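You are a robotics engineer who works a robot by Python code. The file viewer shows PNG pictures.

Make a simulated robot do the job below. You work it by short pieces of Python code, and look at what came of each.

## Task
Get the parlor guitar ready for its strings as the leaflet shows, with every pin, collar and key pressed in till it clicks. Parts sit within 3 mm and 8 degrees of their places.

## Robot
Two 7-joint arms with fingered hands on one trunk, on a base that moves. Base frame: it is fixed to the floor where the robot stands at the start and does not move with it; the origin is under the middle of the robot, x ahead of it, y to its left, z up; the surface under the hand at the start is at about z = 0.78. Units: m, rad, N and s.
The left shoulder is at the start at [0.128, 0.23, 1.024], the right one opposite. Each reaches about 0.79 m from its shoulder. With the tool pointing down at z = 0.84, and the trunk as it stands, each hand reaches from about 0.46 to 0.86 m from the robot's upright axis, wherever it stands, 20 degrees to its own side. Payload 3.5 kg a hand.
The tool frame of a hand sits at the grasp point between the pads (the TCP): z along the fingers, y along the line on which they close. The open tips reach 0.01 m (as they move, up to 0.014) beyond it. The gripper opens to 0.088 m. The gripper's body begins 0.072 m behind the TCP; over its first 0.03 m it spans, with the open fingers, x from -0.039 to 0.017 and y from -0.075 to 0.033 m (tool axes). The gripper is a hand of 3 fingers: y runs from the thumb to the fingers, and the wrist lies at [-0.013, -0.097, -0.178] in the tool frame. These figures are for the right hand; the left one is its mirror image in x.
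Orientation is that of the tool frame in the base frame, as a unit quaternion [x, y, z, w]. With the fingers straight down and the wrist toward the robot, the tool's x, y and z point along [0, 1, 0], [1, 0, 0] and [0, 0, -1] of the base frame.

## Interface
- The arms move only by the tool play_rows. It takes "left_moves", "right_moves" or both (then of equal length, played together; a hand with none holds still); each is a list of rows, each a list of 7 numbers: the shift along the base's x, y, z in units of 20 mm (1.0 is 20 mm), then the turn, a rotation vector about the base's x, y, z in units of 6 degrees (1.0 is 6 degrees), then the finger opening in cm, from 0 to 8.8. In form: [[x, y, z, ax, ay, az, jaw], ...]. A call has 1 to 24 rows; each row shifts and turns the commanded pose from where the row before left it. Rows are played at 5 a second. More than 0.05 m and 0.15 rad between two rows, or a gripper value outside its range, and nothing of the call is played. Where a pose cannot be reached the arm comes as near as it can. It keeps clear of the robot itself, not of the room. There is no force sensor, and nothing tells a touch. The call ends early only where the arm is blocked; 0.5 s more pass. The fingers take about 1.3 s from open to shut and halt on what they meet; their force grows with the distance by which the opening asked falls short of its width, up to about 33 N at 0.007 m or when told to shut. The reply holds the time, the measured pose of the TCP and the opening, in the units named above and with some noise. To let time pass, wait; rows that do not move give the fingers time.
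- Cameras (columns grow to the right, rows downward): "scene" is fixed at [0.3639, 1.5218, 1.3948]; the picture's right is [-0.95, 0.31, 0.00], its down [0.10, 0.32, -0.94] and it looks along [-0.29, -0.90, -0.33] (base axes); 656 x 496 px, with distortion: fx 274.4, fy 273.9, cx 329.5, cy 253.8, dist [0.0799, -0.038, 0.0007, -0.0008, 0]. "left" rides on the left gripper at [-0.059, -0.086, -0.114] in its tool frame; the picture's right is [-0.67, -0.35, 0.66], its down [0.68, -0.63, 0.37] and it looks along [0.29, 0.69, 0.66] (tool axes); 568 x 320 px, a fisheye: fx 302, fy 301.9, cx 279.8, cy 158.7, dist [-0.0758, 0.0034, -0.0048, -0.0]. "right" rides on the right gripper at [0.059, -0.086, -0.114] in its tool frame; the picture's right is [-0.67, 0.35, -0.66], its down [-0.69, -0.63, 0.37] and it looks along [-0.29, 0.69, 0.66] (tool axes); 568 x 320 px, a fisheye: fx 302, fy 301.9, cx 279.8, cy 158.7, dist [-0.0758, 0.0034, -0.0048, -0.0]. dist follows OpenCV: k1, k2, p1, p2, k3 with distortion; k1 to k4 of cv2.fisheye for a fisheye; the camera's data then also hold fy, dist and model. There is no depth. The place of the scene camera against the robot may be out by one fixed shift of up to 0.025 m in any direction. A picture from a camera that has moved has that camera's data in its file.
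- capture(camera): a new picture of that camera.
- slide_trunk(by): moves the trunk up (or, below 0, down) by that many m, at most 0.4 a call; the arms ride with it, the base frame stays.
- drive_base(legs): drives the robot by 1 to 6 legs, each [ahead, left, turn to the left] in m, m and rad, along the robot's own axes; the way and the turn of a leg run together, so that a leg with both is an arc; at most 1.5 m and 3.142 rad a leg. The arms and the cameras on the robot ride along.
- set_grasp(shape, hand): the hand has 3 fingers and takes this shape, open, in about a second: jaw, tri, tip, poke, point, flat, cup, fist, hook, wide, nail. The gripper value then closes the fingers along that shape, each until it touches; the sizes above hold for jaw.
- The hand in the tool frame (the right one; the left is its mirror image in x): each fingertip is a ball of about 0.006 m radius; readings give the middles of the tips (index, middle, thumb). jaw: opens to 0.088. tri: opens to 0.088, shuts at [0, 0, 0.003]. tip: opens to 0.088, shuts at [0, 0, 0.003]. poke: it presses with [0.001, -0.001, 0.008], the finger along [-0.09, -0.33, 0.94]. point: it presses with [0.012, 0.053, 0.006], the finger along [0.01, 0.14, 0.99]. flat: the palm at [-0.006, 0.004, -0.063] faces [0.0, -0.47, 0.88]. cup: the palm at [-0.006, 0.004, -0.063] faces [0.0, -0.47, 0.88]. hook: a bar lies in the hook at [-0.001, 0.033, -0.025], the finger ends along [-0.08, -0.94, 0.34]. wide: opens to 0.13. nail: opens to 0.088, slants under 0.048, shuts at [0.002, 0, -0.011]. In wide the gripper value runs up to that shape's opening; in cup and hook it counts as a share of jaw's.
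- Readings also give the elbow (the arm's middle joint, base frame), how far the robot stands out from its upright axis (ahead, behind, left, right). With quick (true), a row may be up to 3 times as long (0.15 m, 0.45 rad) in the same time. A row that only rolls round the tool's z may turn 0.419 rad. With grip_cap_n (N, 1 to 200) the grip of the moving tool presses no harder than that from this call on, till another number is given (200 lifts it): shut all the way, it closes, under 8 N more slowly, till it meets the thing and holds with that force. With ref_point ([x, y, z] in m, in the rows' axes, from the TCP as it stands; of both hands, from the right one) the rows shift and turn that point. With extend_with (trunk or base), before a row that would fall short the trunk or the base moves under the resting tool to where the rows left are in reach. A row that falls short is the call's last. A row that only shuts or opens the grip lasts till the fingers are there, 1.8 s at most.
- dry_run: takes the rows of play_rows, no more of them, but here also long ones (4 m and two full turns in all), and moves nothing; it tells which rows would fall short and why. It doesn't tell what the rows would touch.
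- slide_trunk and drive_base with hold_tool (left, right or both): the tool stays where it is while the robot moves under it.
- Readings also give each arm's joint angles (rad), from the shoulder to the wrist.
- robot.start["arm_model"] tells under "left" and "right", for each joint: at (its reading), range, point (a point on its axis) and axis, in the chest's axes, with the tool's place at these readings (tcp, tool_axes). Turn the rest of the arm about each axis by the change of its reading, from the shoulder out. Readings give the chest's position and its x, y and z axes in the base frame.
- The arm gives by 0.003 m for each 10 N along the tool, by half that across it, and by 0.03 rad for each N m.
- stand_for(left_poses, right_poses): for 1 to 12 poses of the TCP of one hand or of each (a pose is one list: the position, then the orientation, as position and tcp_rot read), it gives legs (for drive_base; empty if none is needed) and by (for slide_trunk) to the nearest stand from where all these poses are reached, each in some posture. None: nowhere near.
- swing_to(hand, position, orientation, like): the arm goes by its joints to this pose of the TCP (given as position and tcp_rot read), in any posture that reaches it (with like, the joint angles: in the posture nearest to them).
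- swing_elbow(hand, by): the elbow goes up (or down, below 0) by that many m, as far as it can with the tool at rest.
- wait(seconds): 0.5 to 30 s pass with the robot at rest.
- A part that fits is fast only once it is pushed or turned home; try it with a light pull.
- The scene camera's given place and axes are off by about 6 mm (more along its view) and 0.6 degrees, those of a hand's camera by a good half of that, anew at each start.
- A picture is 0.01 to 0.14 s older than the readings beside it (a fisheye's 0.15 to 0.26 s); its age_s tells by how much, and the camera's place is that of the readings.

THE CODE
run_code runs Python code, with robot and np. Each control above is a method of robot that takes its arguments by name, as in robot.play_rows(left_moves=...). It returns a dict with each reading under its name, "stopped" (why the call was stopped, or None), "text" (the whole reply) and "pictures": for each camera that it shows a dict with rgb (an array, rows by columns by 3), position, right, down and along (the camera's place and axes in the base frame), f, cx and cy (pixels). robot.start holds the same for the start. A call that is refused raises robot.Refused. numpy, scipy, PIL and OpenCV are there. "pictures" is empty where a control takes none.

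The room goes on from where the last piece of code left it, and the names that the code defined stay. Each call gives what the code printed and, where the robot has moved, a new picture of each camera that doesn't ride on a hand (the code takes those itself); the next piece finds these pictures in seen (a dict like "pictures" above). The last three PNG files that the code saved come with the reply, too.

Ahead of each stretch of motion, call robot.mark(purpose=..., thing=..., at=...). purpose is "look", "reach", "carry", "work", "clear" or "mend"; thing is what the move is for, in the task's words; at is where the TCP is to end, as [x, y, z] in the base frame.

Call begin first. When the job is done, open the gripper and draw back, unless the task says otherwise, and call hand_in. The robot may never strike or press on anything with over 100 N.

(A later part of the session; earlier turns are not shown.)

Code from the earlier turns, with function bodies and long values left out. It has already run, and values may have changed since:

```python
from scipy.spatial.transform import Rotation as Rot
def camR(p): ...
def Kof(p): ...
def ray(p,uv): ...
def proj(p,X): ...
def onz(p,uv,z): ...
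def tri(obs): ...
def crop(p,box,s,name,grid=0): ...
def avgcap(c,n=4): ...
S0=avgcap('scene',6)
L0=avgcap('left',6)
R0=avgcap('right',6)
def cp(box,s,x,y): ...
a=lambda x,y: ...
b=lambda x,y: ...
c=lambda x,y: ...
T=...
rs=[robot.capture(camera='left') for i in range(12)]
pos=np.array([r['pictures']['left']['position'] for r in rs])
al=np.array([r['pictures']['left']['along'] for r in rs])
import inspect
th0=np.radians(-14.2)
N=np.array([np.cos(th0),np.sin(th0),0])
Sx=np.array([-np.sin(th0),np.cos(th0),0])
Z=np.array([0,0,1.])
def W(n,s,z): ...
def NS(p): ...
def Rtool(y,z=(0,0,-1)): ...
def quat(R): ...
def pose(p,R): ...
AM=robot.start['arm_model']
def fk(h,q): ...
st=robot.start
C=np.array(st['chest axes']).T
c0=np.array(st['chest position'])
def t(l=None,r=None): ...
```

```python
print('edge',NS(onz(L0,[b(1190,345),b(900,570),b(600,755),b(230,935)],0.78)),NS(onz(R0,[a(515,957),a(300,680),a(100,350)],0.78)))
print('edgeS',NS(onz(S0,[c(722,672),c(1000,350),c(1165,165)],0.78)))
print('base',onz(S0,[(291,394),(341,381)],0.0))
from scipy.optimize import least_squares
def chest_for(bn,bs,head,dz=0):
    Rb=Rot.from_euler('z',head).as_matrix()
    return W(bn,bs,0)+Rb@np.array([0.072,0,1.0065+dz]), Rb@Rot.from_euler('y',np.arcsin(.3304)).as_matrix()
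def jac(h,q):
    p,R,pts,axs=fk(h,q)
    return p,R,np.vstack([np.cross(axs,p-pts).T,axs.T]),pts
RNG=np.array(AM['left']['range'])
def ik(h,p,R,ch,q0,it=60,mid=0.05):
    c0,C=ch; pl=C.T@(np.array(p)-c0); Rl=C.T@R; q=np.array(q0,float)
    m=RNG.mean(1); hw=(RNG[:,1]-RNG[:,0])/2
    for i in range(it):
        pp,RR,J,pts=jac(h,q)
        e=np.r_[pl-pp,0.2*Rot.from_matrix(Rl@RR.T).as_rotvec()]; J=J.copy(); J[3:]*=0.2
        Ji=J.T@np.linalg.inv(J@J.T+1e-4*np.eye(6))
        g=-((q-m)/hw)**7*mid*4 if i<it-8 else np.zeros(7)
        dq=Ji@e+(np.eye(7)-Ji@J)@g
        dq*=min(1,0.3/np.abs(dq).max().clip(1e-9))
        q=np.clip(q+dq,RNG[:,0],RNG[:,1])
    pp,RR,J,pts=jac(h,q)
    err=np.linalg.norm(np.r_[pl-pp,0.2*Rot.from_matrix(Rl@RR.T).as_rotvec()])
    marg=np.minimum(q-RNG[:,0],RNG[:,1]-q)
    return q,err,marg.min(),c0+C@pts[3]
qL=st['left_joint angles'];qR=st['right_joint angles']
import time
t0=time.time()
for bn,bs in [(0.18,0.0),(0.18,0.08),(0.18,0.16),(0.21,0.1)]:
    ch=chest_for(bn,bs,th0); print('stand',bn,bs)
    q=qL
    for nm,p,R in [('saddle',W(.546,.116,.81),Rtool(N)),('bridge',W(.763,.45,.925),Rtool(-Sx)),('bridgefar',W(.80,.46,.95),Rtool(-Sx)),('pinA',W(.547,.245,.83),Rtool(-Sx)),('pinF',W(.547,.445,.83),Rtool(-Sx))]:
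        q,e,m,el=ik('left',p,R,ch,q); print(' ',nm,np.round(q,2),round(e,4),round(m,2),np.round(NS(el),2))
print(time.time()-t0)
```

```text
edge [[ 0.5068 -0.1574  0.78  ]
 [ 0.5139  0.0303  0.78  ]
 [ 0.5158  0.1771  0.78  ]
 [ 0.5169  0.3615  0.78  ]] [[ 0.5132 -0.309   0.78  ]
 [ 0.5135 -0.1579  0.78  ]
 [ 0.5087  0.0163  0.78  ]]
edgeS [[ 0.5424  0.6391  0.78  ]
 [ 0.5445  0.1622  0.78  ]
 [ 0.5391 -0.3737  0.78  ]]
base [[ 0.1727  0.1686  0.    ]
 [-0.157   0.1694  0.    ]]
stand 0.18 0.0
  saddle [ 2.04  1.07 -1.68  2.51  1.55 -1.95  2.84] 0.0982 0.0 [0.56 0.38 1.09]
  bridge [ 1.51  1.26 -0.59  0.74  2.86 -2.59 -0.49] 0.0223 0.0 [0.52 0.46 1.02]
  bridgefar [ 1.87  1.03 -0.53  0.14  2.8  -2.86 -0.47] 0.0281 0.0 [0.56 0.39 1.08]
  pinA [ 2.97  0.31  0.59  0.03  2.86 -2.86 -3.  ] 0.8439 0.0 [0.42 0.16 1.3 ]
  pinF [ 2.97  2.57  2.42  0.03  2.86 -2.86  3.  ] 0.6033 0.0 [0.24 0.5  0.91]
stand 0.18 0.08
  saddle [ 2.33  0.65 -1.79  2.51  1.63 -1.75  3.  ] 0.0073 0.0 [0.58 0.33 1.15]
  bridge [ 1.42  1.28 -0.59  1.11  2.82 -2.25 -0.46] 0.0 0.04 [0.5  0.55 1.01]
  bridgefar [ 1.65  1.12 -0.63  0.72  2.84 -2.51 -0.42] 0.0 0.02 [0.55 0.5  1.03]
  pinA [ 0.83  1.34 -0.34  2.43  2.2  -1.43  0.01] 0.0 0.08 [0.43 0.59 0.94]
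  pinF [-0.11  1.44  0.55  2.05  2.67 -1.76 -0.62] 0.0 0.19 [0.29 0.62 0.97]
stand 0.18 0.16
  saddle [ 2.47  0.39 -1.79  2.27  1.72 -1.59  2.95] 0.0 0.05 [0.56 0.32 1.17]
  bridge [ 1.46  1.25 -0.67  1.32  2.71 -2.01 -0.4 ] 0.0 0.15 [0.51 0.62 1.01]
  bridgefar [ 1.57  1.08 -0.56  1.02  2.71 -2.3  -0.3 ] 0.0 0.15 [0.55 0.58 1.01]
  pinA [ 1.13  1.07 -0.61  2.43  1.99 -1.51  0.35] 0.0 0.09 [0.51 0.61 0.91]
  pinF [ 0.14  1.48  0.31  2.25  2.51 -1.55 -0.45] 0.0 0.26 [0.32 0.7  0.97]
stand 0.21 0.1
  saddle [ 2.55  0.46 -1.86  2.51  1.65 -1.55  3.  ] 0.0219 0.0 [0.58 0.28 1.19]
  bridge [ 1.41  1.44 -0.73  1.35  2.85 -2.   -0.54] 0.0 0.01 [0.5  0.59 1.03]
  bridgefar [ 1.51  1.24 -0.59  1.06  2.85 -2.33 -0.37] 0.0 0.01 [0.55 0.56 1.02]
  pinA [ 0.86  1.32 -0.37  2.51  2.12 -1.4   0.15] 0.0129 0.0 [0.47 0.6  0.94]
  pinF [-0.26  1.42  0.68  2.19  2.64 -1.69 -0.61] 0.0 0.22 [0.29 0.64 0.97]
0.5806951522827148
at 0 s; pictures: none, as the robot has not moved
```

```python
def Rz(deg): return Rot.from_euler('z',np.radians(deg)).as_matrix()
def Ryaw(deg): return Rz(deg)@Rtool(N)   # tool down; yaw of tool y from +n, ccw
def interp(p0,R0_,p1,R1,n):
    rv=Rot.from_matrix(R1@R0_.T).as_rotvec()
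    return [(p0+(p1-p0)*k/n,Rot.from_rotvec(rv*k/n).as_matrix()@R0_) for k in range(1,n+1)]
def follow(h,q,ch,poses,n=5,verbose=True):
    c0,C=ch; p,R,_,_=fk(h,q); p=c0+C@p; R=C@R; out=[]
    for nm,p1,R1 in poses:
        worst=0;mm=9
        for pp,RR in interp(p,R,p1,R1,n):
            q,e,m,el=ik(h,pp,RR,ch,q,it=24,mid=0.03); worst=max(worst,e); mm=min(mm,m)
        p,R=p1,R1; out.append((nm,q.copy(),worst,mm))
        if verbose: print('  ',nm,np.round(q,2),round(worst,4),round(mm,2),round(m,2),np.round(NS(el),2))
    return out
for bn,bs,hd in [(0.18,0.2,0),(0.18,0.28,0),(0.15,0.25,0),(0.15,0.3,-15)]:
    ch=chest_for(bn,bs,th0+np.radians(hd)); print('stand',bn,bs,hd)
    follow('left',qL,ch,[('saddle',W(.546,.116,.81),Ryaw(0)),('up',W(.56,.2,1.0),Ryaw(-30)),('bridge',W(.763,.45,.925),Ryaw(-90)),('bridgefar',W(.80,.46,.95),Ryaw(-90)),('up',W(.547,.3,.97),Ryaw(-90)),('pinA',W(.547,.245,.83),Ryaw(-90)),('pinF',W(.547,.445,.83),Ryaw(-90))])
```

```text
stand 0.18 0.2 0
   saddle [ 2.47  0.28 -1.75  2.13  1.78 -1.6   2.91] 0.0 0.1 0.1 [0.56 0.33 1.16]
   up [ 2.37  0.99 -1.21  2.31  2.08 -1.63  1.92] 0.0 0.17 0.2 [0.54 0.54 1.18]
   bridge [ 1.48  1.2  -0.68  1.39  2.65 -1.93 -0.34] 0.0 0.2 0.21 [0.53 0.65 1.  ]
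   bridgefar [ 1.57  1.03 -0.56  1.1   2.65 -2.22 -0.25] 0.0 0.21 0.21 [0.56 0.61 1.01]
   up [ 1.53  1.22 -0.51  2.31  2.49 -1.6   0.43] 0.0 0.2 0.2 [0.52 0.65 1.02]
   pinA [ 1.28  0.97 -0.78  2.39  1.89 -1.46  0.45] 0.0 0.11 0.12 [0.54 0.62 0.92]
   pinF [ 0.33  1.6   0.06  2.33  2.44 -1.33 -0.45] 0.0 0.07 0.19 [0.35 0.74 1.  ]
stand 0.18 0.28 0
   saddle [ 2.49  0.08 -1.69  1.81  1.87 -1.6   2.78] 0.0 0.22 0.22 [0.54 0.35 1.14]
   up [ 2.4   0.7  -1.22  2.1   2.03 -1.7   2.01] 0.0 0.33 0.42 [0.56 0.53 1.18]
   bridge [ 1.53  1.04 -0.68  1.46  2.51 -1.86 -0.19] 0.0 0.35 0.36 [0.55 0.69 0.99]
   bridgefar [ 1.6   0.91 -0.57  1.2   2.52 -2.1  -0.16] 0.0 0.35 0.35 [0.58 0.66 1.  ]
   up [ 1.71  0.95 -0.69  2.24  2.3  -1.59  0.64] 0.0 0.27 0.27 [0.58 0.66 1.03]
   pinA [ 1.47  0.72 -0.96  2.25  1.75 -1.45  0.62] 0.0 0.23 0.26 [0.59 0.62 0.93]
   pinF [ 0.92  1.45 -0.47  2.43  2.2  -1.28 -0.08] 0.0 0.07 0.08 [0.43 0.79 0.98]
stand 0.15 0.25 0
   saddle [ 2.4   0.2  -1.7   1.88  1.79 -1.63  2.75] 0.0 0.25 0.25 [0.53 0.36 1.13]
   up [ 2.34  0.82 -1.23  2.11  2.01 -1.67  1.89] 0.0 0.38 0.4 [0.53 0.54 1.17]
   bridge [ 1.56  1.01 -0.68  1.26  2.55 -1.96 -0.29] 0.0 0.32 0.32 [0.53 0.65 1.  ]
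   bridgefar [ 1.66  0.85 -0.53  0.94  2.51 -2.24 -0.25] 0.0 0.33 0.35 [0.56 0.61 1.01]
   up [ 1.63  1.01 -0.63  2.17  2.37 -1.65  0.51] 0.0 0.33 0.34 [0.53 0.65 1.01]
   pinA [ 1.39  0.8  -0.86  2.21  1.84 -1.48  0.46] 0.0 0.28 0.3 [0.54 0.62 0.92]
   pinF [ 0.84  1.45 -0.38  2.3   2.3  -1.36 -0.22] 0.0 0.18 0.21 [0.39 0.77 0.97]
stand 0.15 0.3 -15
   saddle [ 2.48  0.3  -1.85  1.94  1.89 -1.56  2.88] 0.0 0.13 0.13 [0.55 0.33 1.16]
   up [ 2.44  0.98 -1.35  2.21  2.08 -1.71  2.09] 0.0 0.24 0.3 [0.58 0.53 1.19]
   bridge [ 1.42  1.51 -0.8   1.58  2.64 -1.61 -0.37] 0.0 0.22 0.22 [0.55 0.71 1.04]
   bridgefar [ 1.37  1.27 -0.44  1.34  2.59 -2.03 -0.17] 0.0 0.24 0.27 [0.58 0.67 1.  ]
   up [ 1.54  1.27 -0.53  2.34  2.35 -1.57  0.67] 0.0 0.17 0.17 [0.59 0.66 1.03]
   pinA [ 1.29  1.   -0.78  2.38  1.75 -1.47  0.69] 0.0 0.11 0.13 [0.6  0.61 0.93]
   pinF [-0.06  1.58  0.44  2.47  2.24 -1.18 -0.19] 0.0042 0.0 0.05 [0.42 0.79 1.  ]
at 0 s; pictures: none, as the robot has not moved
```

```python
crop(L0,(90,225,230,320),7,'a.png',10)
crop(S0,(0,270,170,400),6,'b.png',10)
print('guitar outline S',NS(onz(S0,[c(45,462),c(200,495),c(480,470),c(680,400),c(712,320),c(812,225),c(280,335),c(150,385)],0.91)))
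print('guitar outline L',NS(onz(L0,[(249,207),(265,182),(290,168),(330,152),(353,110),(317,50),(222,108)],0.91)))
```

```text
guitar outline S [[0.9275 0.5803 0.91  ]
 [0.8048 0.6298 0.91  ]
 [0.6665 0.6115 0.91  ]
 [0.6007 0.5229 0.91  ]
 [0.6475 0.3878 0.91  ]
 [0.6687 0.1845 0.91  ]
 [0.9288 0.3921 0.91  ]
 [0.9519 0.4716 0.91  ]]
guitar outline L [[0.6208 0.4068 0.91  ]
 [0.6474 0.3629 0.91  ]
 [0.6429 0.3086 0.91  ]
 [0.6263 0.2356 0.91  ]
 [0.6679 0.1773 0.91  ]
 [0.847  0.1851 0.91  ]
 [0.912  0.4539 0.91  ]]
at 0 s; pictures: a.png, b.png
```

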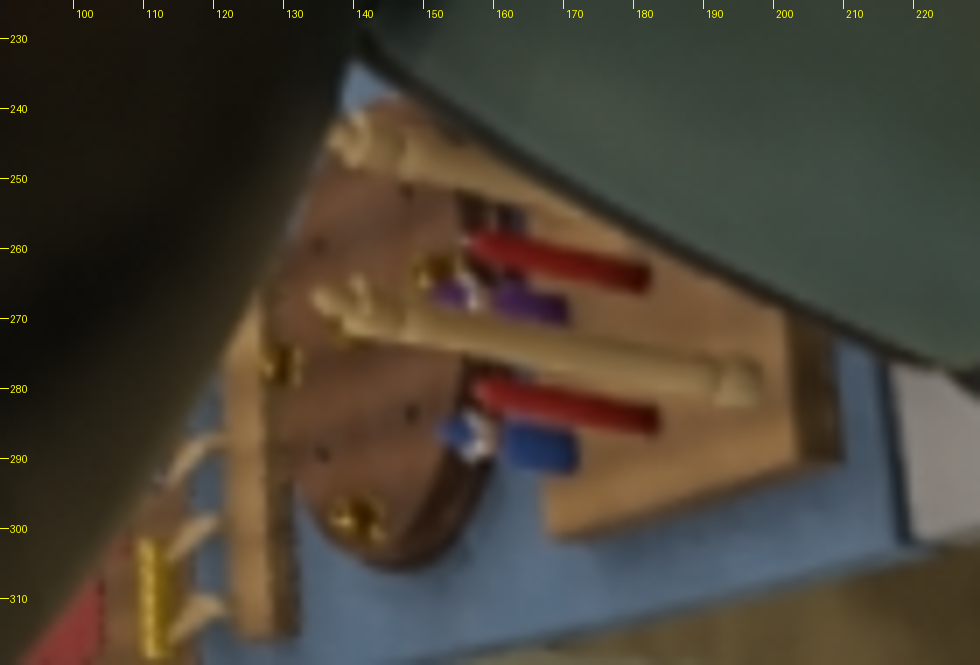

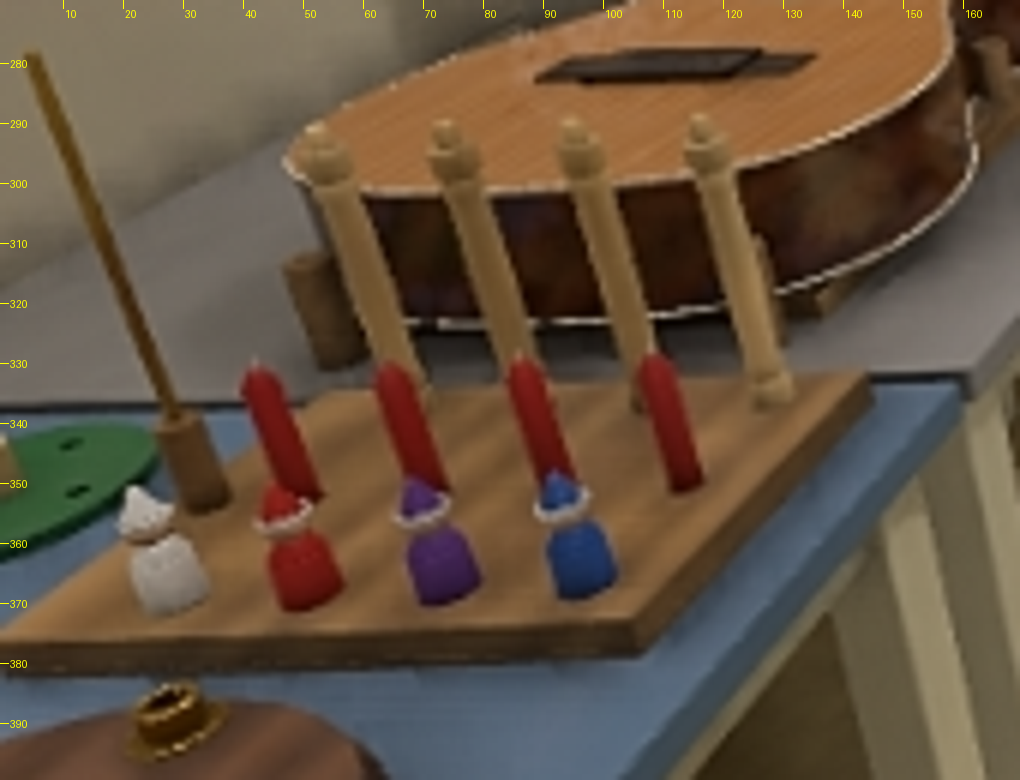

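```python
for nm,o in {'sp1top':[(S0,(116,289)),(L0,(134.5,267))],'sp2top':[(S0,(94.5,289.5)),(L0,(137,244.5))],'sp1bot':[(S0,(128,336)),(L0,(197,279))]}.items():
    X,e=tri(o); print(nm,NS(X),e)
print(NS(onz(S0,[(128,336)],0.8)),NS(onz(L0,[(197,279)],0.8)))
for dz in (0,0.1):
  for bn,bs,hd in [(0.16,0.28,0)]:
    ch=chest_for(bn-0.2*dz,bs,th0+np.radians(hd),dz); print('stand',bn,bs,hd,dz)
    follow('left',qL,ch,[('saddle',W(.546,.116,.81),Ryaw(0)),('up',W(.56,.2,1.0),Ryaw(-30)),('bridge',W(.763,.45,.925),Ryaw(-90)),('bridgefar',W(.80,.46,.95),Ryaw(-90)),('up',W(.547,.3,.97),Ryaw(-60)),('pinA',W(.547,.245,.83),Ryaw(-60)),('pinF',W(.547,.445,.83),Ryaw(-60)),('pinF',W(.547,.445,.83),Ryaw(-90)),('pinA',W(.547,.245,.83),Ryaw(-90))])
```

```text
sp1top [0.5873 0.7194 0.9916] [array([1.9, 1.2]), array([-1.9, -2. ])]
sp2top [0.647  0.7188 0.9892] [array([2.9, 2.1]), array([-3., -3.])]
sp1bot [0.5902 0.7165 0.8169] [array([2.3, 0.8]), array([-1.8, -2.2])]
[[0.6187 0.6862 0.8   ]] [[0.5909 0.7334 0.8   ]]
stand 0.16 0.28 0 0
   saddle [ 2.43  0.1  -1.69  1.77  1.84 -1.63  2.73] 0.0 0.27 0.27 [0.53 0.36 1.13]
   up [ 2.36  0.71 -1.22  2.05  2.01 -1.7   1.95] 0.0 0.39 0.46 [0.55 0.54 1.17]
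   bridge [ 1.56  0.99 -0.68  1.34  2.5  -1.91 -0.22] 0.0 0.36 0.36 [0.55 0.68 0.99]
   bridgefar [ 1.65  0.84 -0.55  1.05  2.49 -2.16 -0.2 ] 0.0 0.37 0.38 [0.57 0.64 1.  ]
   up [ 1.84  1.01 -0.82  2.33  2.06 -1.61  1.24] 0.0 0.18 0.18 [0.55 0.66 1.06]
   pinA [ 1.6   0.75 -1.1   2.34  1.48 -1.55  1.34] 0.0 0.14 0.18 [0.57 0.61 0.96]
   pinF [ 0.97  1.55 -0.55  2.51  1.76 -1.11  0.57] 0.02 0.0 0.0 [0.4 0.8 1. ]
   pinF [ 0.95  1.39 -0.48  2.36  2.21 -1.34 -0.08] 0.0002 0.0 0.15 [0.42 0.79 0.96]
   pinA [ 1.47  0.73 -0.95  2.19  1.78 -1.44  0.54] 0.0 0.14 0.33 [0.56 0.62 0.93]
stand 0.16 0.28 0 0.1
   saddle [ 2.1   0.01 -1.76  1.64  1.56 -1.69  2.75] 0.0 0.25 0.25 [0.54 0.36 1.13]
   up [ 2.16  0.64 -1.35  2.13  1.69 -1.63  2.02] 0.0 0.34 0.38 [0.56 0.53 1.21]
   bridge [ 1.47  0.96 -0.84  1.27  2.38 -1.65 -0.51] 0.0 0.36 0.48 [0.52 0.68 1.06]
   bridgefar [ 1.49  0.75 -0.53  0.99  2.28 -2.   -0.44] 0.0 0.5 0.58 [0.55 0.63 1.05]
   up [ 1.49  0.9  -0.83  2.37  1.72 -1.64  1.18] 0.0 0.14 0.14 [0.53 0.66 1.06]
   pinA [ 1.22  0.65 -1.08  2.21  1.18 -1.52  1.08] 0.0 0.15 0.31 [0.51 0.62 0.95]
   pinF [ 0.82  1.37 -0.76  2.41  1.38 -1.01  0.47] 0.0 0.1 0.1 [0.38 0.79 1.04]
   pinF [ 0.92  1.32 -0.79  2.23  1.94 -1.11 -0.31] 0.0 0.14 0.28 [0.4  0.78 1.03]
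   pinA [ 1.28  0.69 -1.06  2.06  1.55 -1.28  0.31] 0.0 0.28 0.46 [0.52 0.62 0.97]
at 0 s; pictures: none, as the robot has not moved
```

```python
for dz in (0,):
  for bn,bs,hd in [(0.16,0.5,0),(0.16,0.58,0),(0.13,0.55,0),(0.16,0.64,0),(0.13,0.62,-10),(0.12,0.5,10)]:
    ch=chest_for(bn-0.2*dz,bs,th0+np.radians(hd),dz); print('stand',bn,bs,hd,dz)
    follow('right',qR,ch,[('look',W(.78,.1,1.05),Ryaw(0)),('saddle',W(.546,.116,.81),Ryaw(0)),('up',W(.56,.2,1.0),Ryaw(30)),('bridge',W(.763,.45,.925),Ryaw(90)),('bridgefar',W(.80,.46,.95),Ryaw(90)),('up',W(.547,.3,.97),Ryaw(90)),('pinA',W(.547,.245,.83),Ryaw(90)),('pinF',W(.547,.445,.83),Ryaw(90))])
```

```text
stand 0.16 0.5 0 0
   look [ 1.79  1.53 -0.9   1.42  2.05 -1.74  0.89] 0.0 0.26 0.81 [0.44 0.02 1.09]
   saddle [ 1.26  2.33 -1.39  2.51  1.11 -0.58  1.23] 0.016 0.0 0.0 [0.23 0.01 1.15]
   up [ 1.76  2.21 -0.96  2.33  2.46 -1.27  0.5 ] 0.0163 0.0 0.18 [ 0.25 -0.01  1.12]
   bridge [ 1.72  0.79 -0.86  1.31  2.36 -1.69 -0.16] 0.0 0.25 0.5 [0.58 0.17 1.01]
   bridgefar [ 1.75  0.57 -0.6   1.    2.27 -1.99 -0.12] 0.0 0.52 0.6 [0.59 0.23 1.  ]
   up [ 1.12  1.48 -0.17  2.2   2.75 -1.73  0.09] 0.0 0.12 0.12 [ 0.42 -0.01  1.01]
   pinA [ 0.43  1.37  0.09  2.24  2.44 -1.63 -0.28] 0.0 0.17 0.27 [ 0.34 -0.03  0.94]
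   pinF [ 1.22  0.97 -0.69  2.33  1.95 -1.52  0.37] 0.0 0.15 0.18 [0.51 0.08 0.91]
stand 0.16 0.58 0 0
   look [ 1.72  1.55 -0.82  1.19  2.08 -1.74  0.62] 0.0 0.27 0.79 [0.43 0.09 1.09]
   saddle [ 1.19  2.4  -1.46  2.31  1.56 -0.32  0.53] 0.0 0.17 0.17 [0.22 0.1  1.16]
   up [ 2.    2.31 -1.29  2.17  2.54 -1.4   0.23] 0.0 0.1 0.26 [0.22 0.07 1.09]
   bridge [ 1.75  1.03 -1.02  1.36  2.55 -1.63 -0.35] 0.0 0.31 0.31 [0.55 0.19 1.04]
   bridgefar [ 1.69  0.75 -0.6   1.07  2.41 -2.05 -0.17] 0.0 0.35 0.45 [0.58 0.25 1.  ]
   up [ 0.6   1.64  0.27  2.07  2.86 -1.84 -0.16] 0.0181 0.0 0.0 [0.35 0.05 1.03]
   pinA [ 0.15  1.39  0.36  2.07  2.61 -1.79 -0.48] 0.0 0.0 0.25 [0.3  0.04 0.94]
   pinF [ 0.98  1.22 -0.47  2.37  2.14 -1.48  0.1 ] 0.0 0.15 0.15 [0.45 0.1  0.93]
stand 0.13 0.55 0 0
   look [ 1.78  1.43 -0.82  1.13  2.   -1.76  0.67] 0.0 0.28 0.86 [0.43 0.08 1.08]
   saddle [ 1.09  2.3  -1.27  2.33  1.33 -0.41  0.91] 0.0 0.19 0.19 [0.22 0.06 1.16]
   up [ 1.76  2.19 -1.07  2.16  2.48 -1.29  0.3 ] 0.0 0.18 0.36 [0.22 0.04 1.12]
   bridge [ 1.72  0.82 -0.84  1.15  2.44 -1.8  -0.28] 0.0 0.42 0.42 [0.54 0.21 1.01]
   bridgefar [ 1.78  0.57 -0.51  0.78  2.27 -2.12 -0.25] 0.0 0.46 0.59 [0.56 0.28 1.02]
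   up [ 1.    1.53 -0.1   2.04  2.83 -1.84 -0.06] 0.0 0.03 0.03 [0.37 0.03 1.01]
   pinA [ 0.42  1.37  0.13  2.04  2.54 -1.77 -0.4 ] 0.0 0.09 0.32 [0.31 0.02 0.93]
   pinF [ 1.1   1.07 -0.56  2.25  2.09 -1.55  0.16] 0.0 0.26 0.26 [0.45 0.1  0.91]
stand 0.16 0.64 0 0
   look [ 1.73  1.51 -0.77  0.93  2.06 -1.78  0.41] 0.0 0.27 0.8 [0.44 0.16 1.08]
   saddle [ 1.35  2.38 -1.63  2.1   2.1  -0.38 -0.09] 0.0 0.18 0.18 [0.21 0.15 1.14]
   up [ 2.1   2.33 -1.42  2.    2.59 -1.51  0.08] 0.0 0.11 0.23 [0.21 0.12 1.08]
   bridge [ 1.73  1.15 -1.06  1.34  2.66 -1.68 -0.46] 0.0 0.17 0.2 [0.53 0.22 1.04]
   bridgefar [ 1.65  0.86 -0.58  1.05  2.5  -2.13 -0.22] 0.0 0.26 0.36 [0.57 0.28 1.01]
   up [ 0.17  1.68  0.63  1.92  2.86 -1.97 -0.31] 0.0497 0.0 0.0 [0.31 0.1  1.04]
   pinA [-0.01  1.43  0.48  1.9   2.71 -1.88 -0.65] 0.0298 0.0 0.15 [0.28 0.1  0.96]
   pinF [ 0.74  1.39 -0.25  2.33  2.3  -1.45 -0.15] 0.0 0.18 0.18 [0.39 0.12 0.95]
stand 0.13 0.62 -10 0
   look [ 1.98  1.01 -0.75  0.5   1.81 -1.75  0.27] 0.0 0.32 0.46 [0.45 0.19 1.1 ]
   saddle [ 0.58  2.07 -0.64  2.03  1.77 -0.48  0.46] 0.0 0.48 0.48 [0.2  0.09 1.12]
   up [ 1.2   1.91 -0.5   1.88  2.51 -1.38  0.17] 0.0 0.35 0.35 [0.21 0.08 1.1 ]
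   bridge [ 1.77  0.51 -0.57  0.79  2.34 -2.13 -0.35] 0.0 0.45 0.53 [0.51 0.29 1.  ]
   bridgefar [ 1.96  0.29  0.09  0.33  1.7  -2.28 -0.51] 0.0137 0.22 0.3 [0.52 0.36 1.05]
   up [ 1.31  1.39 -0.41  1.81  2.86 -2.01 -0.17] 0.0069 0.0 0.0 [0.33 0.09 1.01]
   pinA [ 0.84  1.34 -0.28  1.79  2.63 -1.89 -0.54] 0.0 0.03 0.24 [0.29 0.08 0.94]
   pinF [ 1.19  1.02 -0.62  2.09  2.23 -1.62 -0.06] 0.0 0.31 0.43 [0.39 0.13 0.92]
stand 0.12 0.5 10 0
   look [ 1.72  1.73 -0.91  1.35  2.08 -1.69  0.78] 0.0 0.25 0.78 [0.43 0.04 1.1 ]
   saddle [ 1.4   2.5  -1.64  2.47  1.2  -0.5   1.04] 0.0 0.04 0.04 [0.22 0.03 1.15]
   up [ 2.01  2.38 -1.24  2.29  2.45 -1.4   0.48] 0.0068 0.0 0.19 [0.24 0.01 1.09]
   bridge [ 1.75  1.09 -1.06  1.33  2.51 -1.55 -0.31] 0.0 0.29 0.35 [0.56 0.17 1.04]
   bridgefar [ 1.68  0.81 -0.6   1.02  2.33 -1.98 -0.16] 0.0 0.4 0.53 [0.59 0.23 1.01]
   up [ 0.51  1.62  0.38  2.14  2.8  -1.74 -0.01] 0.0 0.06 0.06 [0.39 0.01 1.02]
   pinA [ 0.05  1.33  0.48  2.18  2.49 -1.71 -0.32] 0.0 0.12 0.33 [ 0.33 -0.01  0.93]
   pinF [ 1.03  1.21 -0.51  2.34  2.01 -1.44  0.27] 0.0 0.16 0.17 [0.49 0.08 0.93]
at 0 s; pictures: none, as the robot has not moved
```

```python
STATE=dict(robot.start)
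def upd(r):
    for k,v in r.items():
        if k not in('pictures',): STATE[k]=v
    return r
def leg_to(bn,bs,head):
    x,y,h=STATE['robot x, y, heading']; d=W(bn,bs,0)[:2]-np.array([x,y])
    d=np.array([[np.cos(h),np.sin(h)],[-np.sin(h),np.cos(h)]])@d; w=head-h
    if abs(w)<1e-4: return [float(d[0]),float(d[1]),float(w)]
    M=np.array([[np.sin(w)/w,-(1-np.cos(w))/w],[(1-np.cos(w))/w,np.sin(w)/w]])
    v=np.linalg.solve(M,d); return [float(v[0]),float(v[1]),float(w)]
def mark(purpose,thing,at): robot.mark(purpose=purpose,thing=thing,at=[float(x) for x in at])
leg=leg_to(0.14,0.54,th0); print(leg)
mark('reach','saddle',W(.546,.116,.82))
r=upd(robot.drive_base(legs=[leg])); print(r['text']); print(r['pictures'].keys())
L1=avgcap('left',4);R1=avgcap('right',4)
crop(L1,(0,0,568,320),2,'a.png');crop(R1,(0,0,568,320),2,'b.png')
```

```text
[0.20596130939027804, 0.5234439495186234, -0.24983675378319478]
time_s: 3.6
left_position: [0.7431, 0.4331, 1.126]
left_tcp_rot: [0.791, 0.612, 0.0, -0.002]
left_opening: 0.0879
left_shape: jaw
left_fingertips: [[-0.0052, 0.0491, 0.0023], [0.0087, 0.05, 0.0027], [0.0, -0.0506, 0.0019]]
left_joint angles: [2.553, 1.059, -1.264, 1.845, 2.445, -2.119, 2.089]
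left_elbow: [0.6716, 0.7421, 1.2178]
right_position: [0.5845, 0.0705, 1.1748]
right_tcp_rot: [0.79, 0.612, 0.0, -0.002]
right_opening: 0.0877
right_shape: jaw
right_fingertips: [[0.0057, 0.0485, 0.0012], [-0.0098, 0.0496, 0.0029], [0.0006, -0.0501, 0.0008]]
right_joint angles: [2.21, 1.724, -0.738, 1.864, 2.869, -2.574, 1.803]
right_elbow: [0.3484, -0.0449, 1.1364]
trunk travel left (down, up): [-0.098, 0.356]
robot x, y, heading: [0.2687, 0.489, -0.254]
stands out: [0.536, 0.259, 0.409, 0.565]
chest position: [0.3401, 0.469, 1.007]
chest axes: [[0.9134, -0.2373, -0.3307], [0.2516, 0.9678, 0.0004], [0.32, -0.0836, 0.9437]]
dict_keys([])
at 4 s; pictures: scene, a.png, b.png
```

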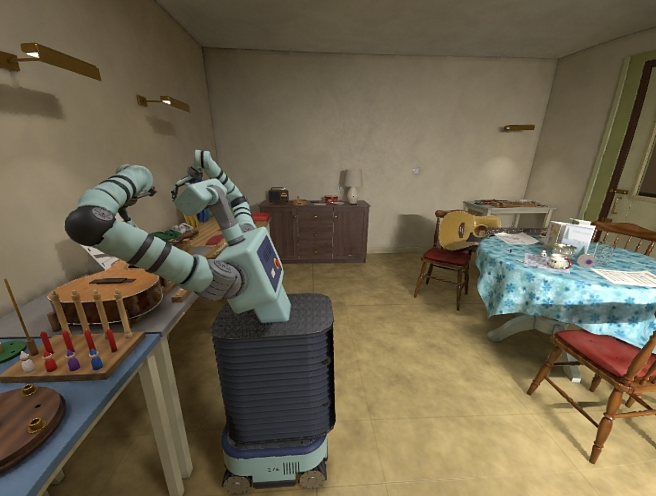

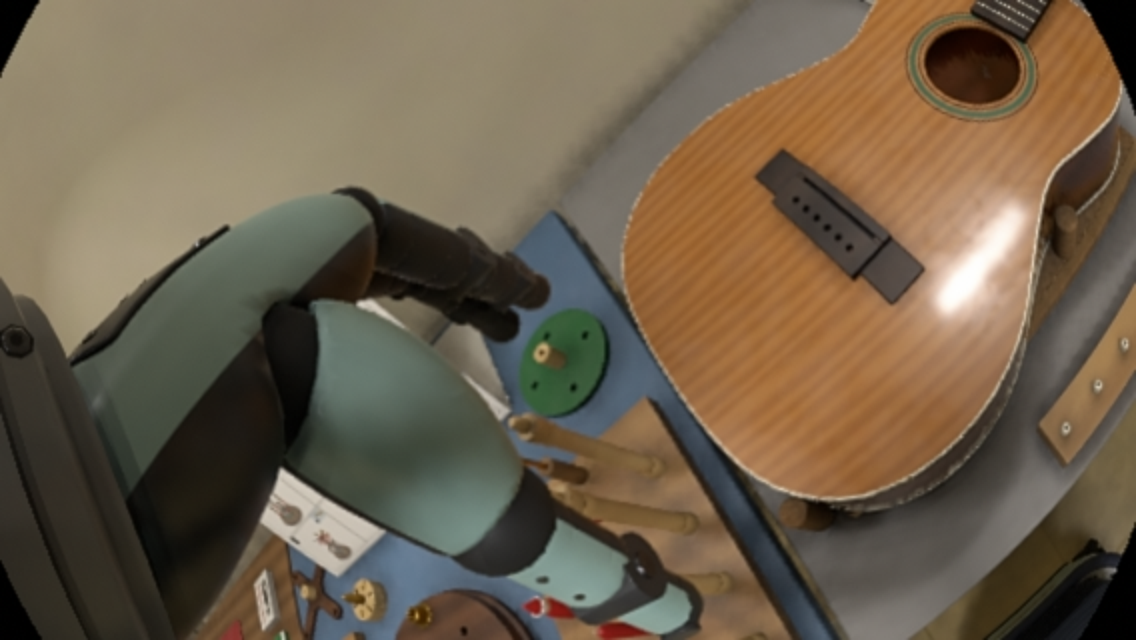

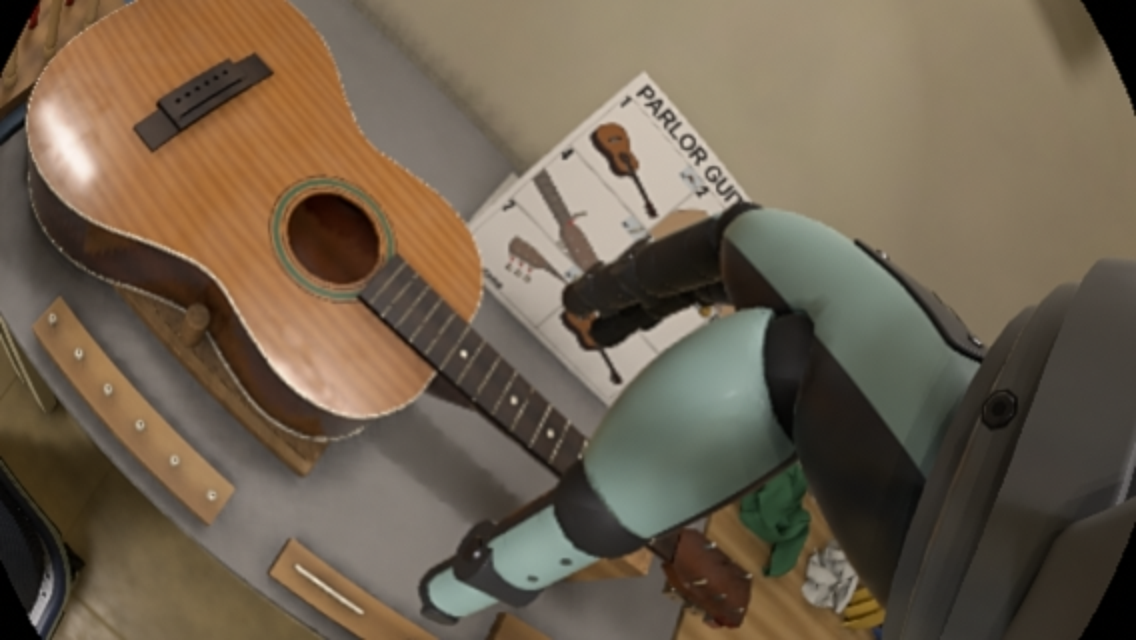

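```python
crop(R1,(225,25,385,215),5,'a.png',10)
crop(L1,(365,60,475,165),9,'b.png',10)
crop(R1,(55,15,150,85),11,'c.png',10)
for nm,o in {'BL':[(R1,(234.5,111.5)),(R0,(180.5,16.5))],'BR':[(R1,(304,202)),(R0,(265,141))],'TL':[(R1,(321.5,35.5)),(S0,(64.5,227.5))]}.items():
    X,e=tri(o); print(nm,NS(X),e)
```

```text
BL [0.9557 0.219  0.7968] [array([-5.5,  4.9]), array([ 5.2, -3.2])]
BR [ 1.1452 -0.2068  0.5847] [array([ 2.6, -1.8]), array([-3.1,  1.4])]
TL [1.0878 0.2194 1.0615] [array([ 5.4, -5.3]), array([2.9, 3.3])]
at 4 s; pictures: a.png, b.png, c.png
```

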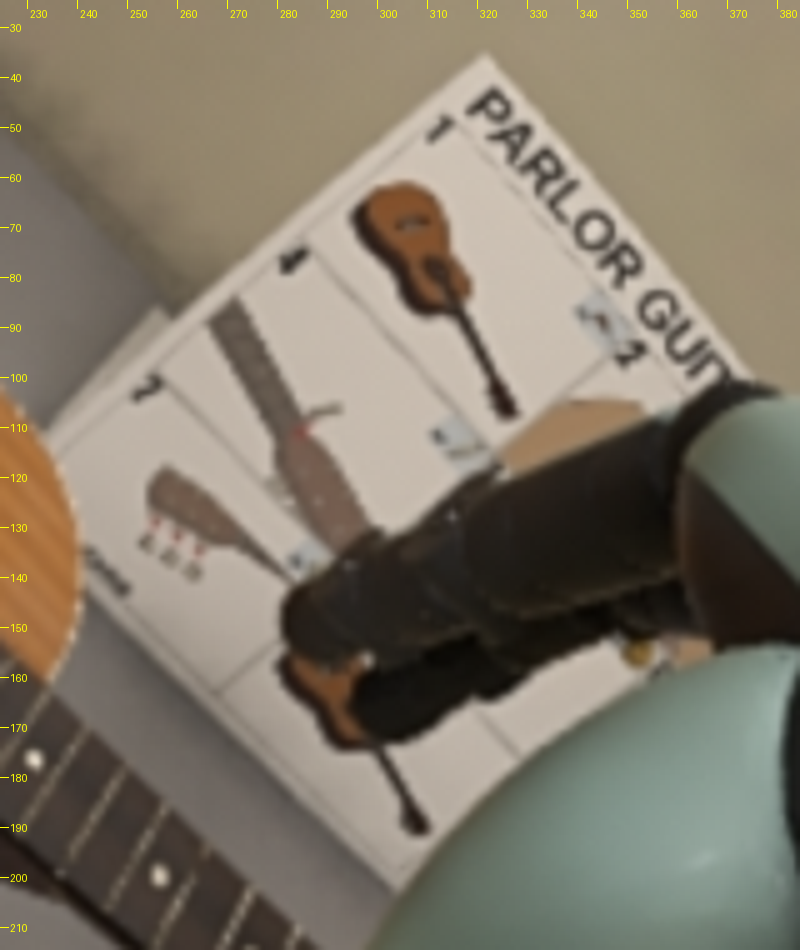

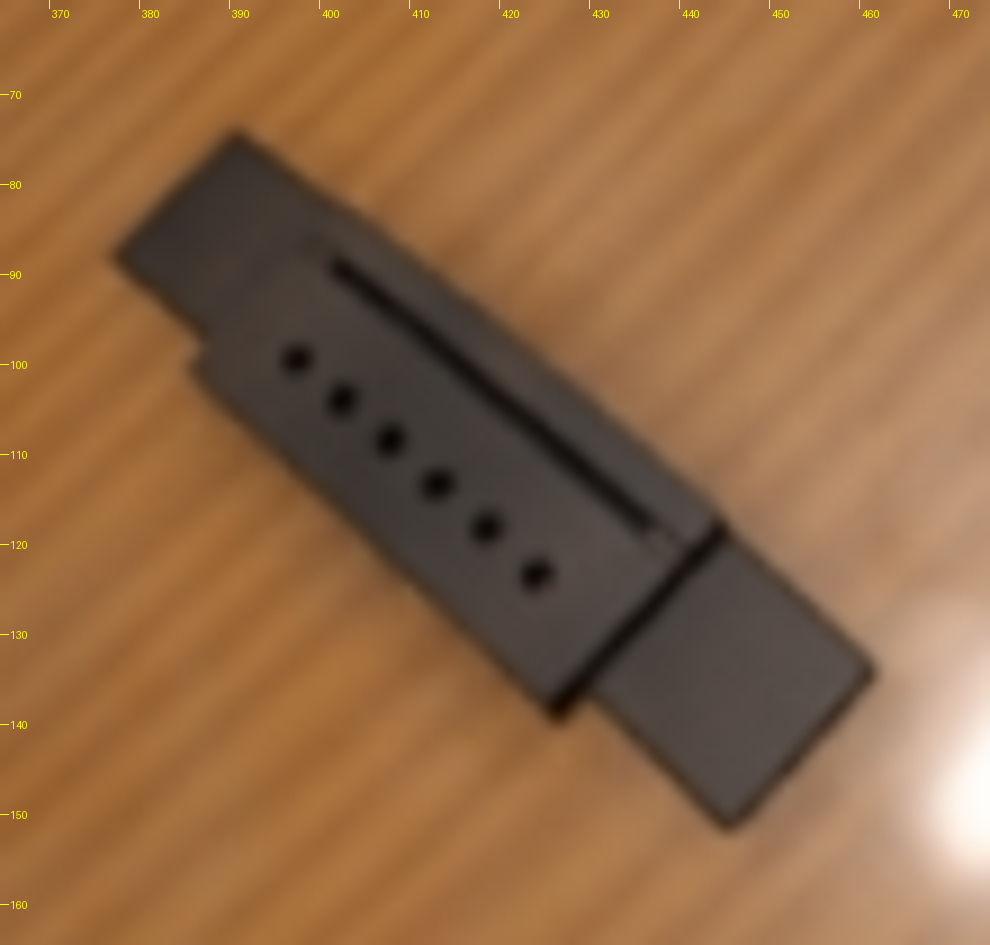

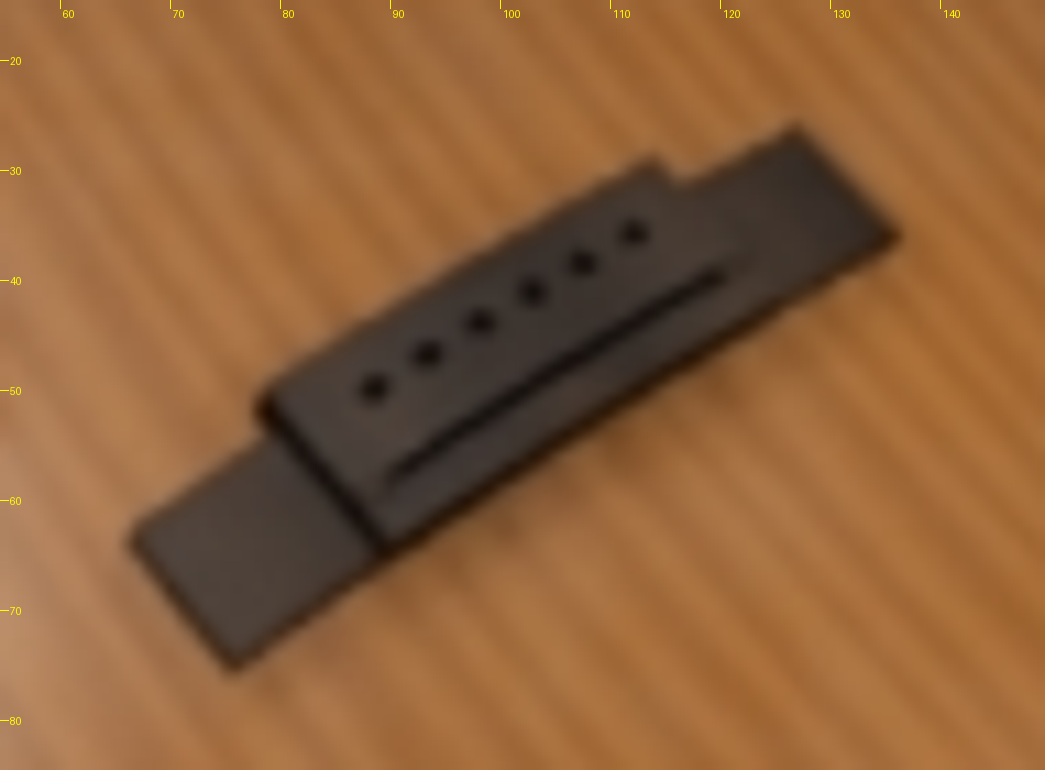

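```python
def blob(p,uv,r=4,sign=-1,it=3,ch=None):
    g=p['rgb'].astype(float).mean(2) if ch is None else p['rgb'].astype(float)@np.array(ch,float)
    u,v=uv
    for _ in range(it):
        R_=int(r+3); x0,y0=int(round(u)),int(round(v))
        ys,xs=np.mgrid[max(y0-R_,0):min(y0+R_+1,g.shape[0]),max(x0-R_,0):min(x0+R_+1,g.shape[1])]
        w=g[ys,xs]*sign; d=np.hypot(xs-u,ys-v)
        bg=np.median(w[(d>r-0.5)&(d<r+1.5)]); pk=w[d<=r].max()
        ww=np.clip(w-(bg+0.3*(pk-bg)),0,None)*(d<=r)
        u,v=(ww*xs).sum()/ww.sum(),(ww*ys).sum()/ww.sum()
    return (u,v)
hl=[blob(L1,cp((365,60),9,x,y),3.3) for x,y in [(535,574),(486,528),(437,484),(389,440),(342,399),(296,358)]]
hr=[blob(R1,cp((55,15),11,x,y),2.8) for x,y in [(374,387),(427,354),(480,322),(532,293),(583,263),(633,233)]]
for u,v in zip(hl,hr):
    X,e=tri([(L1,u),(R1,v)]); print(NS(X),e)
for nm,u0,u1,l0 in [('d12',(152.8,8.4),(232,176.5),(343.7,66.3)),('d9',(165,27.7),(256.5,200),(371.5,46.7)),('d7',(175.3,44),(275,216.5),(392.8,32.2))]:
    o=[(R0,blob(R0,u0,3,1)),(R1,blob(R1,u1,3,1)),(L0,blob(L0,l0,3.5,1))]
    print(nm,o[1][1]); 
    for sub in ([0,1],[0,2],[1,2]):
        X,e=tri([o[i] for i in sub]); print('   ',sub,NS(X),e)
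    print(NS(onz(R1,o[1][1],0.917)))
print(R1['position'],R1['along'],L1['position'])
```

```text
[0.7247 0.4885 0.9094] [array([0.9, 1.2]), array([ 0.8, -0.7])]
[0.7358 0.4884 0.9099] [array([0.9, 1.2]), array([ 0.9, -0.8])]
[0.7471 0.4884 0.9101] [array([1. , 1.2]), array([ 0.9, -0.8])]
[0.7583 0.4881 0.9102] [array([1. , 1.3]), array([ 0.9, -0.9])]
[0.7697 0.4883 0.91  ] [array([1.2, 1.4]), array([ 1., -1.])]
[0.7809 0.4881 0.9106] [array([1.1, 1.3]), array([ 1. , -0.9])]
d12 (np.float64(231.39140734359853), np.float64(176.4177883062345))
    [0, 1] [0.7562 0.1631 0.9033] [array([-0.3,  0.1]), array([ 0.4, -0.3])]
    [0, 2] [0.7485 0.1544 0.916 ] [array([ 1., -1.]), array([1.2, 1.1])]
    [1, 2] [0.7604 0.1597 0.9036] [array([ 3.1, -0.7]), array([0.2, 3. ])]
[[0.7449 0.1671 0.917 ]]
d9 (np.float64(256.50140150241054), np.float64(199.72597824868257))
    [0, 1] [0.7564 0.1036 0.9029] [array([-0.3,  0.1]), array([ 0.3, -0.2])]
    [0, 2] [0.7478 0.0958 0.9163] [array([ 0.9, -1. ]), array([1.1, 1.1])]
    [1, 2] [0.7619 0.099  0.9017] [array([ 3. , -0.6]), array([0.3, 3.1])]
[[0.7449 0.11   0.917 ]]
d7 (np.float64(274.79326763370614), np.float64(216.33783634149043))
    [0, 1] [0.7564 0.0578 0.9025] [array([-0.2,  0.1]), array([ 0.2, -0.2])]
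    [0, 2] [0.7465 0.0507 0.9169] [array([ 1., -1.]), array([1.1, 1.1])]
    [1, 2] [0.7633 0.0516 0.8998] [array([ 2.9, -0.6]), array([0.3, 3.1])]
[[0.7448 0.066  0.917 ]]
[0.5165 0.1488 1.2897] [ 0.598  -0.4494 -0.6636] [0.6438 0.3981 1.2387]
at 4 s; pictures: none, as the robot has not moved
```

```python
def tool_of(r,h): return np.array(r[h+'_position']),Rot.from_quat(r[h+'_tcp_rot']).as_matrix()
MT={}
for h,ps in (('right',[(R0,robot.start),(R1,STATE)]),('left',[(L0,robot.start),(L1,STATE)])):
    ts=[];Rs=[]
    for p,r in ps:
        tp,tR=tool_of(r,h); ts.append(tR.T@(p['position']-tp)); Rs.append(tR.T@camR(p))
    print(h,np.array(ts)); print(Rs[0],Rs[1])
    MT[h]=(np.mean(ts,0),Rot.from_matrix(Rs).mean().as_matrix())
def simcam(h,p,R):
    base=R1 if h=='right' else L1
    q={k:v for k,v in base.items()}; Rc=R@MT[h][1]
    q['position']=p+R@MT[h][0]; q['right'],q['down'],q['along']=Rc.T
    return q
def curchest(): return np.array(STATE['chest position']),np.array(STATE['chest axes']).T
leaf=np.array([W(1.08,.22,1.05),W(1.08,-.2,1.05),W(.94,-.2,.80),W(.94,.22,.80),W(1.01,.01,.925)])
print(proj(R0,leaf),proj(R1,leaf))
def Rtilt(yaw,pitch,roll=0):  # pitch>0: fingers swing toward tool +y; roll about tool y
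    return Ryaw(yaw)@Rot.from_euler('x',-np.radians(pitch)).as_matrix()@Rot.from_euler('y',np.radians(roll)).as_matrix()
for p,R in [(W(.82,-.1,1.04),Rtilt(0,10)),(W(.82,-.1,1.04),Rtilt(0,20)),(W(.83,-.05,1.04),Rtilt(-15,15)),(W(.83,-.02,1.05),Rtilt(-25,15)),(W(.85,-.02,1.05),Rtilt(-25,10))]:
    cm=simcam('right',p,R); print(NS(cm['position']),np.round(proj(cm,leaf)).tolist(),np.linalg.norm(cm['position']-leaf[4]))
    follow('right',STATE['right_joint angles'],curchest(),[('look',p,R)])
```

```text
right [[ 0.057  -0.0872 -0.1143]
 [ 0.0591 -0.0858 -0.1145]]
[[-0.6695 -0.6868 -0.2829]
 [ 0.3504 -0.6279  0.695 ]
 [-0.655   0.366   0.661 ]] [[-0.669  -0.6854 -0.2873]
 [ 0.3482 -0.6306  0.6934]
 [-0.6565  0.3639  0.6607]]
left [[-0.0579 -0.0854 -0.1139]
 [-0.0585 -0.0877 -0.1126]]
[[-0.6689  0.686   0.2862]
 [-0.3499 -0.6303  0.6931]
 [ 0.6558  0.3634  0.6617]] [[-0.6706  0.6851  0.2846]
 [-0.3487 -0.6296  0.6943]
 [ 0.6548  0.3664  0.6611]]
[[268.4023 -47.4974]
 [365.3981  74.4446]
 [268.5682 138.3685]
 [181.9792  12.9514]
 [267.9857  36.8236]] [[322.1612  33.849 ]
 [421.844  165.1877]
 [339.1699 231.0023]
 [226.2971 119.1226]
 [334.037  143.2035]]
[ 0.715  -0.042   1.1376] [[170.0, -87.0], [376.0, 119.0], [223.0, 258.0], [34.0, 59.0], [182.0, 75.0]] 0.36736281716566827
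   look [ 1.83  1.28 -0.43  0.33  1.65 -1.58 -0.16] 0.0319 0.3 0.3 [0.47 0.09 1.09]
[ 0.6996 -0.042   1.1179] [[150.0, -64.0], [349.0, 136.0], [206.0, 284.0], [13.0, 79.0], [159.0, 98.0]] 0.36912876623884655
   look [ 1.79  1.31 -0.52  0.3   1.85 -1.37 -0.32] 0.0085 0.27 0.27 [0.47 0.09 1.08]
[0.7357 0.0353 1.1281] [[122.0, -84.0], [353.0, 111.0], [227.0, 264.0], [-7.0, 107.0], [161.0, 99.0]] 0.34222146641753265
   look [ 1.65  1.4  -0.68  0.8   1.65 -1.34  0.39] 0.0 0.39 0.77 [0.45 0.07 1.06]
[0.752  0.0804 1.1381] [[95.0, -79.0], [337.0, 97.0], [229.0, 252.0], [-18.0, 139.0], [153.0, 108.0]] 0.34196998877186685
   look [ 1.68  1.43 -0.78  1.01  1.52 -1.42  0.8 ] 0.0 0.38 0.98 [0.44 0.06 1.07]
[0.7793 0.077  1.1476] [[92.0, -84.0], [355.0, 96.0], [239.0, 251.0], [-14.0, 142.0], [160.0, 109.0]] 0.3275027497436877
   look [ 1.84  1.26 -0.79  0.68  1.5  -1.49  0.65] 0.0 0.37 0.64 [0.48 0.1  1.08]
at 4 s; pictures: none, as the robot has not moved
```

```python
CMD={h:tool_of(robot.start,h) for h in('left','right')}
def hand_from_cam(h,p):
    Rh=camR(p)@MT[h][1].T
    U,_,Vt=np.linalg.svd(Rh); Rh=U@Vt
    return p['position']-Rh@MT[h][0],Rh
MT['right']=(np.array([0.059,-0.086,-0.114]),MT['right'][1]); MT['left']=(np.array([-0.059,-0.086,-0.114]),MT['left'][1])
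Mx=np.diag([-1,1,1]); 
Rm=Rot.from_matrix([MT['right'][1],Mx@MT['left'][1]@Mx]).mean().as_matrix(); print(Rm)
MT['right']=(MT['right'][0],Rm); MT['left']=(MT['left'][0],Mx@Rm@Mx)
for h,p in(('right',R0),('left',L0),('right',R1),('left',L1)):
    tp,tR=hand_from_cam(h,p); print(h,tp,Rot.from_matrix(tR@Rtool([1,0,0]).T).as_rotvec())
def smooth_path(p0,R0_,wps,vmax=0.04,wmax=0.13,g0=None,ease=True):
    # wps: list of (p,R,grip_cm); returns list of (p,R,g) at row rate along a rounded polyline
    P=[np.array(p0)]+[np.array(w[0]) for w in wps]; Rs=[R0_]+[w[1] for w in wps]; G=[g0]+[w[2] for w in wps]
    seg=[max(np.linalg.norm(P[i+1]-P[i])/vmax,np.linalg.norm(Rot.from_matrix(Rs[i+1]@Rs[i].T).as_rotvec())/wmax,1e-6) for i in range(len(wps))]
    T=np.r_[0,np.cumsum(seg)]; tot=T[-1]
    n=max(1,int(np.ceil(tot+(1.5 if ease and tot>1 else 0))))
    if ease and n>=3:
        w=np.ones(n); w[0]=0.5; w[-1]=0.35
        if n>=5: w[-2]=0.7
        ts=np.cumsum(w)/w.sum()*tot
    else: ts=np.arange(1,n+1)/n*tot
    out=[]
    for t in ts:
        i=min(np.searchsorted(T,t-1e-9)-1,len(seg)-1); i=max(i,0); f=min(1,(t-T[i])/seg[i])
        out.append((P[i]+(P[i+1]-P[i])*f,Rot.from_rotvec(Rot.from_matrix(Rs[i+1]@Rs[i].T).as_rotvec()*f).as_matrix()@Rs[i],G[i]+(G[i+1]-G[i])*f))
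    return out
def to_rows(p0,R0_,path):
    rows=[]
    for p,R,g in path:
        rows.append([float(x) for x in np.r_[(p-p0)/0.02,Rot.from_matrix(R@R0_.T).as_rotvec()/np.radians(6),g]]); p0,R0_=p,R
    return rows
GRIP={'left':8.8,'right':8.8}
CMD['right']=hand_from_cam('right',R1); CMD['left']=hand_from_cam('left',L1)
pl,Rl=W(.87,.0,1.02),Rtilt(-25,12)
cm=simcam('right',pl,Rl)
pan=np.array([leaf[0]+(leaf[1]-leaf[0])*a_+(leaf[3]-leaf[0])*b_ for b_ in(.25,.52,.8) for a_ in(.17,.5,.83)])
print(np.round(proj(cm,pan)).tolist(),np.linalg.norm(cm['position']-leaf[4]))
follow('right',STATE['right_joint angles'],curchest(),[('look',pl,Rl)])
rows=to_rows(*CMD['right'],smooth_path(*CMD['right'],[(pl,Rl,8.8)],g0=8.8))
print(len(rows)); print(robot.dry_run(right_moves=rows)['text'])
```

```text
[[-0.6695 -0.6858 -0.2853]
 [ 0.3493 -0.6296  0.6939]
 [-0.6555  0.365   0.6611]]
right [ 0.4114 -0.3255  1.1761] [ 0.0011 -0.0006  0.0008]
left [0.4711 0.0657 1.1254] [0.0011 0.0012 0.0003]
right [0.5846 0.0703 1.1754] [ 0.0013  0.003  -0.2541]
left [0.7416 0.4338 1.1245] [ 0.0013  0.0024 -0.2535]
[[110.0, -14.0], [225.0, 58.0], [317.0, 123.0], [66.0, 60.0], [181.0, 124.0], [279.0, 176.0], [37.0, 134.0], [145.0, 188.0], [243.0, 225.0]] 0.29797094317296596
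   look [ 1.74  1.25 -0.79  0.79  1.44 -1.4   0.74] 0.0 0.4 0.76 [0.49 0.1  1.06]
12
every row is in reach
right fingertips at the last pose, as now bent (base frame): [[0.883, -0.239, 1.031], [0.875, -0.25, 1.03], [0.805, -0.181, 1.011]]
at 4 s; pictures: scene
```

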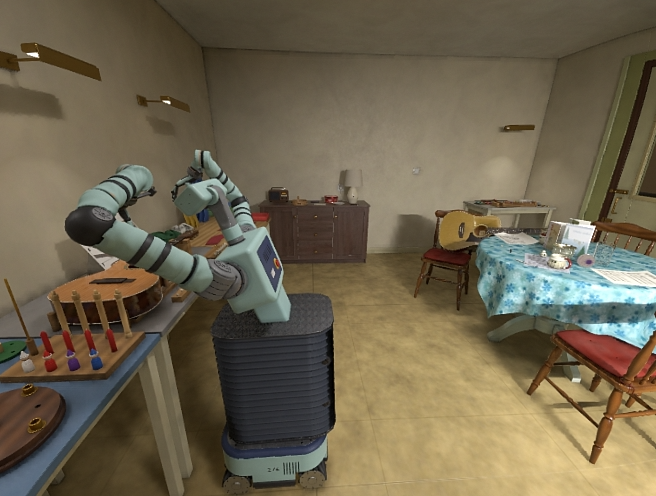

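```python
V={'S0':S0,'L0':L0,'R0':R0,'L1':L1,'R1':R1}
def play(h,path,cap=None,show=True,**kw):
    rows=to_rows(*CMD[h],path)
    if cap is not None: kw['grip_cap_n']=cap
    for i in range(0,len(rows),24):
        r=upd(robot.play_rows(**{h+'_moves':rows[i:i+24]},**kw))
        if r['stopped']: print('STOPPED',r['stopped']); print(r['text']); break
    CMD[h]=(path[-1][0].copy(),path[-1][1].copy()); GRIP[h]=path[-1][2]
    if show: print('t',r['time_s'],'rows',len(rows),'pos',NS(r[h+'_position']),'open',r[h+'_opening'],'q',r[h+'_joint angles'],'elb',np.round(NS(r[h+'_elbow']),2))
    return r
def go(h,wps,cap=None,vmax=0.04,wmax=0.13,dry=False,**kw):
    path=smooth_path(*CMD[h],wps,vmax,wmax,g0=GRIP[h])
    if dry:
        rows=to_rows(*CMD[h],path)[:24]; t=robot.dry_run(**{h+'_moves':rows})['text']; print(len(path),t); return t
    return play(h,path,cap,**kw)
def snap(h,name,n=4,show=True):
    p=avgcap(h,n); V[name]=p; tp,tR=hand_from_cam(h,p); p['hand']=(tp,tR); p['tips']=STATE[h+'_fingertips']
    if show: print(name,'hand',NS(tp),'-cmd mm',np.round(NS(tp-CMD[h][0])*1000,2),'rot mrad',np.round(NS(Rot.from_matrix(tR@CMD[h][1].T).as_rotvec())*1000,1))
    return p
mark('look','leaflet',pl)
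r=go('right',[(pl,Rl,2.4)])
print(r['pictures'].keys())
R2=snap('right','R2',8)
im=crop(R2,(0,0,400,320),3,'a.png')
```

```text
t 7.3 rows 12 pos [0.8696 0.0005 1.0239] open 0.0306 q [1.728, 1.253, -0.726, 0.826, 1.417, -1.452, 0.759] elb [0.48 0.09 1.06]
dict_keys([])
R2 hand [0.8687 0.0012 1.0231] -cmd mm [-1.33  1.19  3.06] rot mrad [-1.7  1.2 -0.9]
at 7 s; pictures: scene, a.png
```

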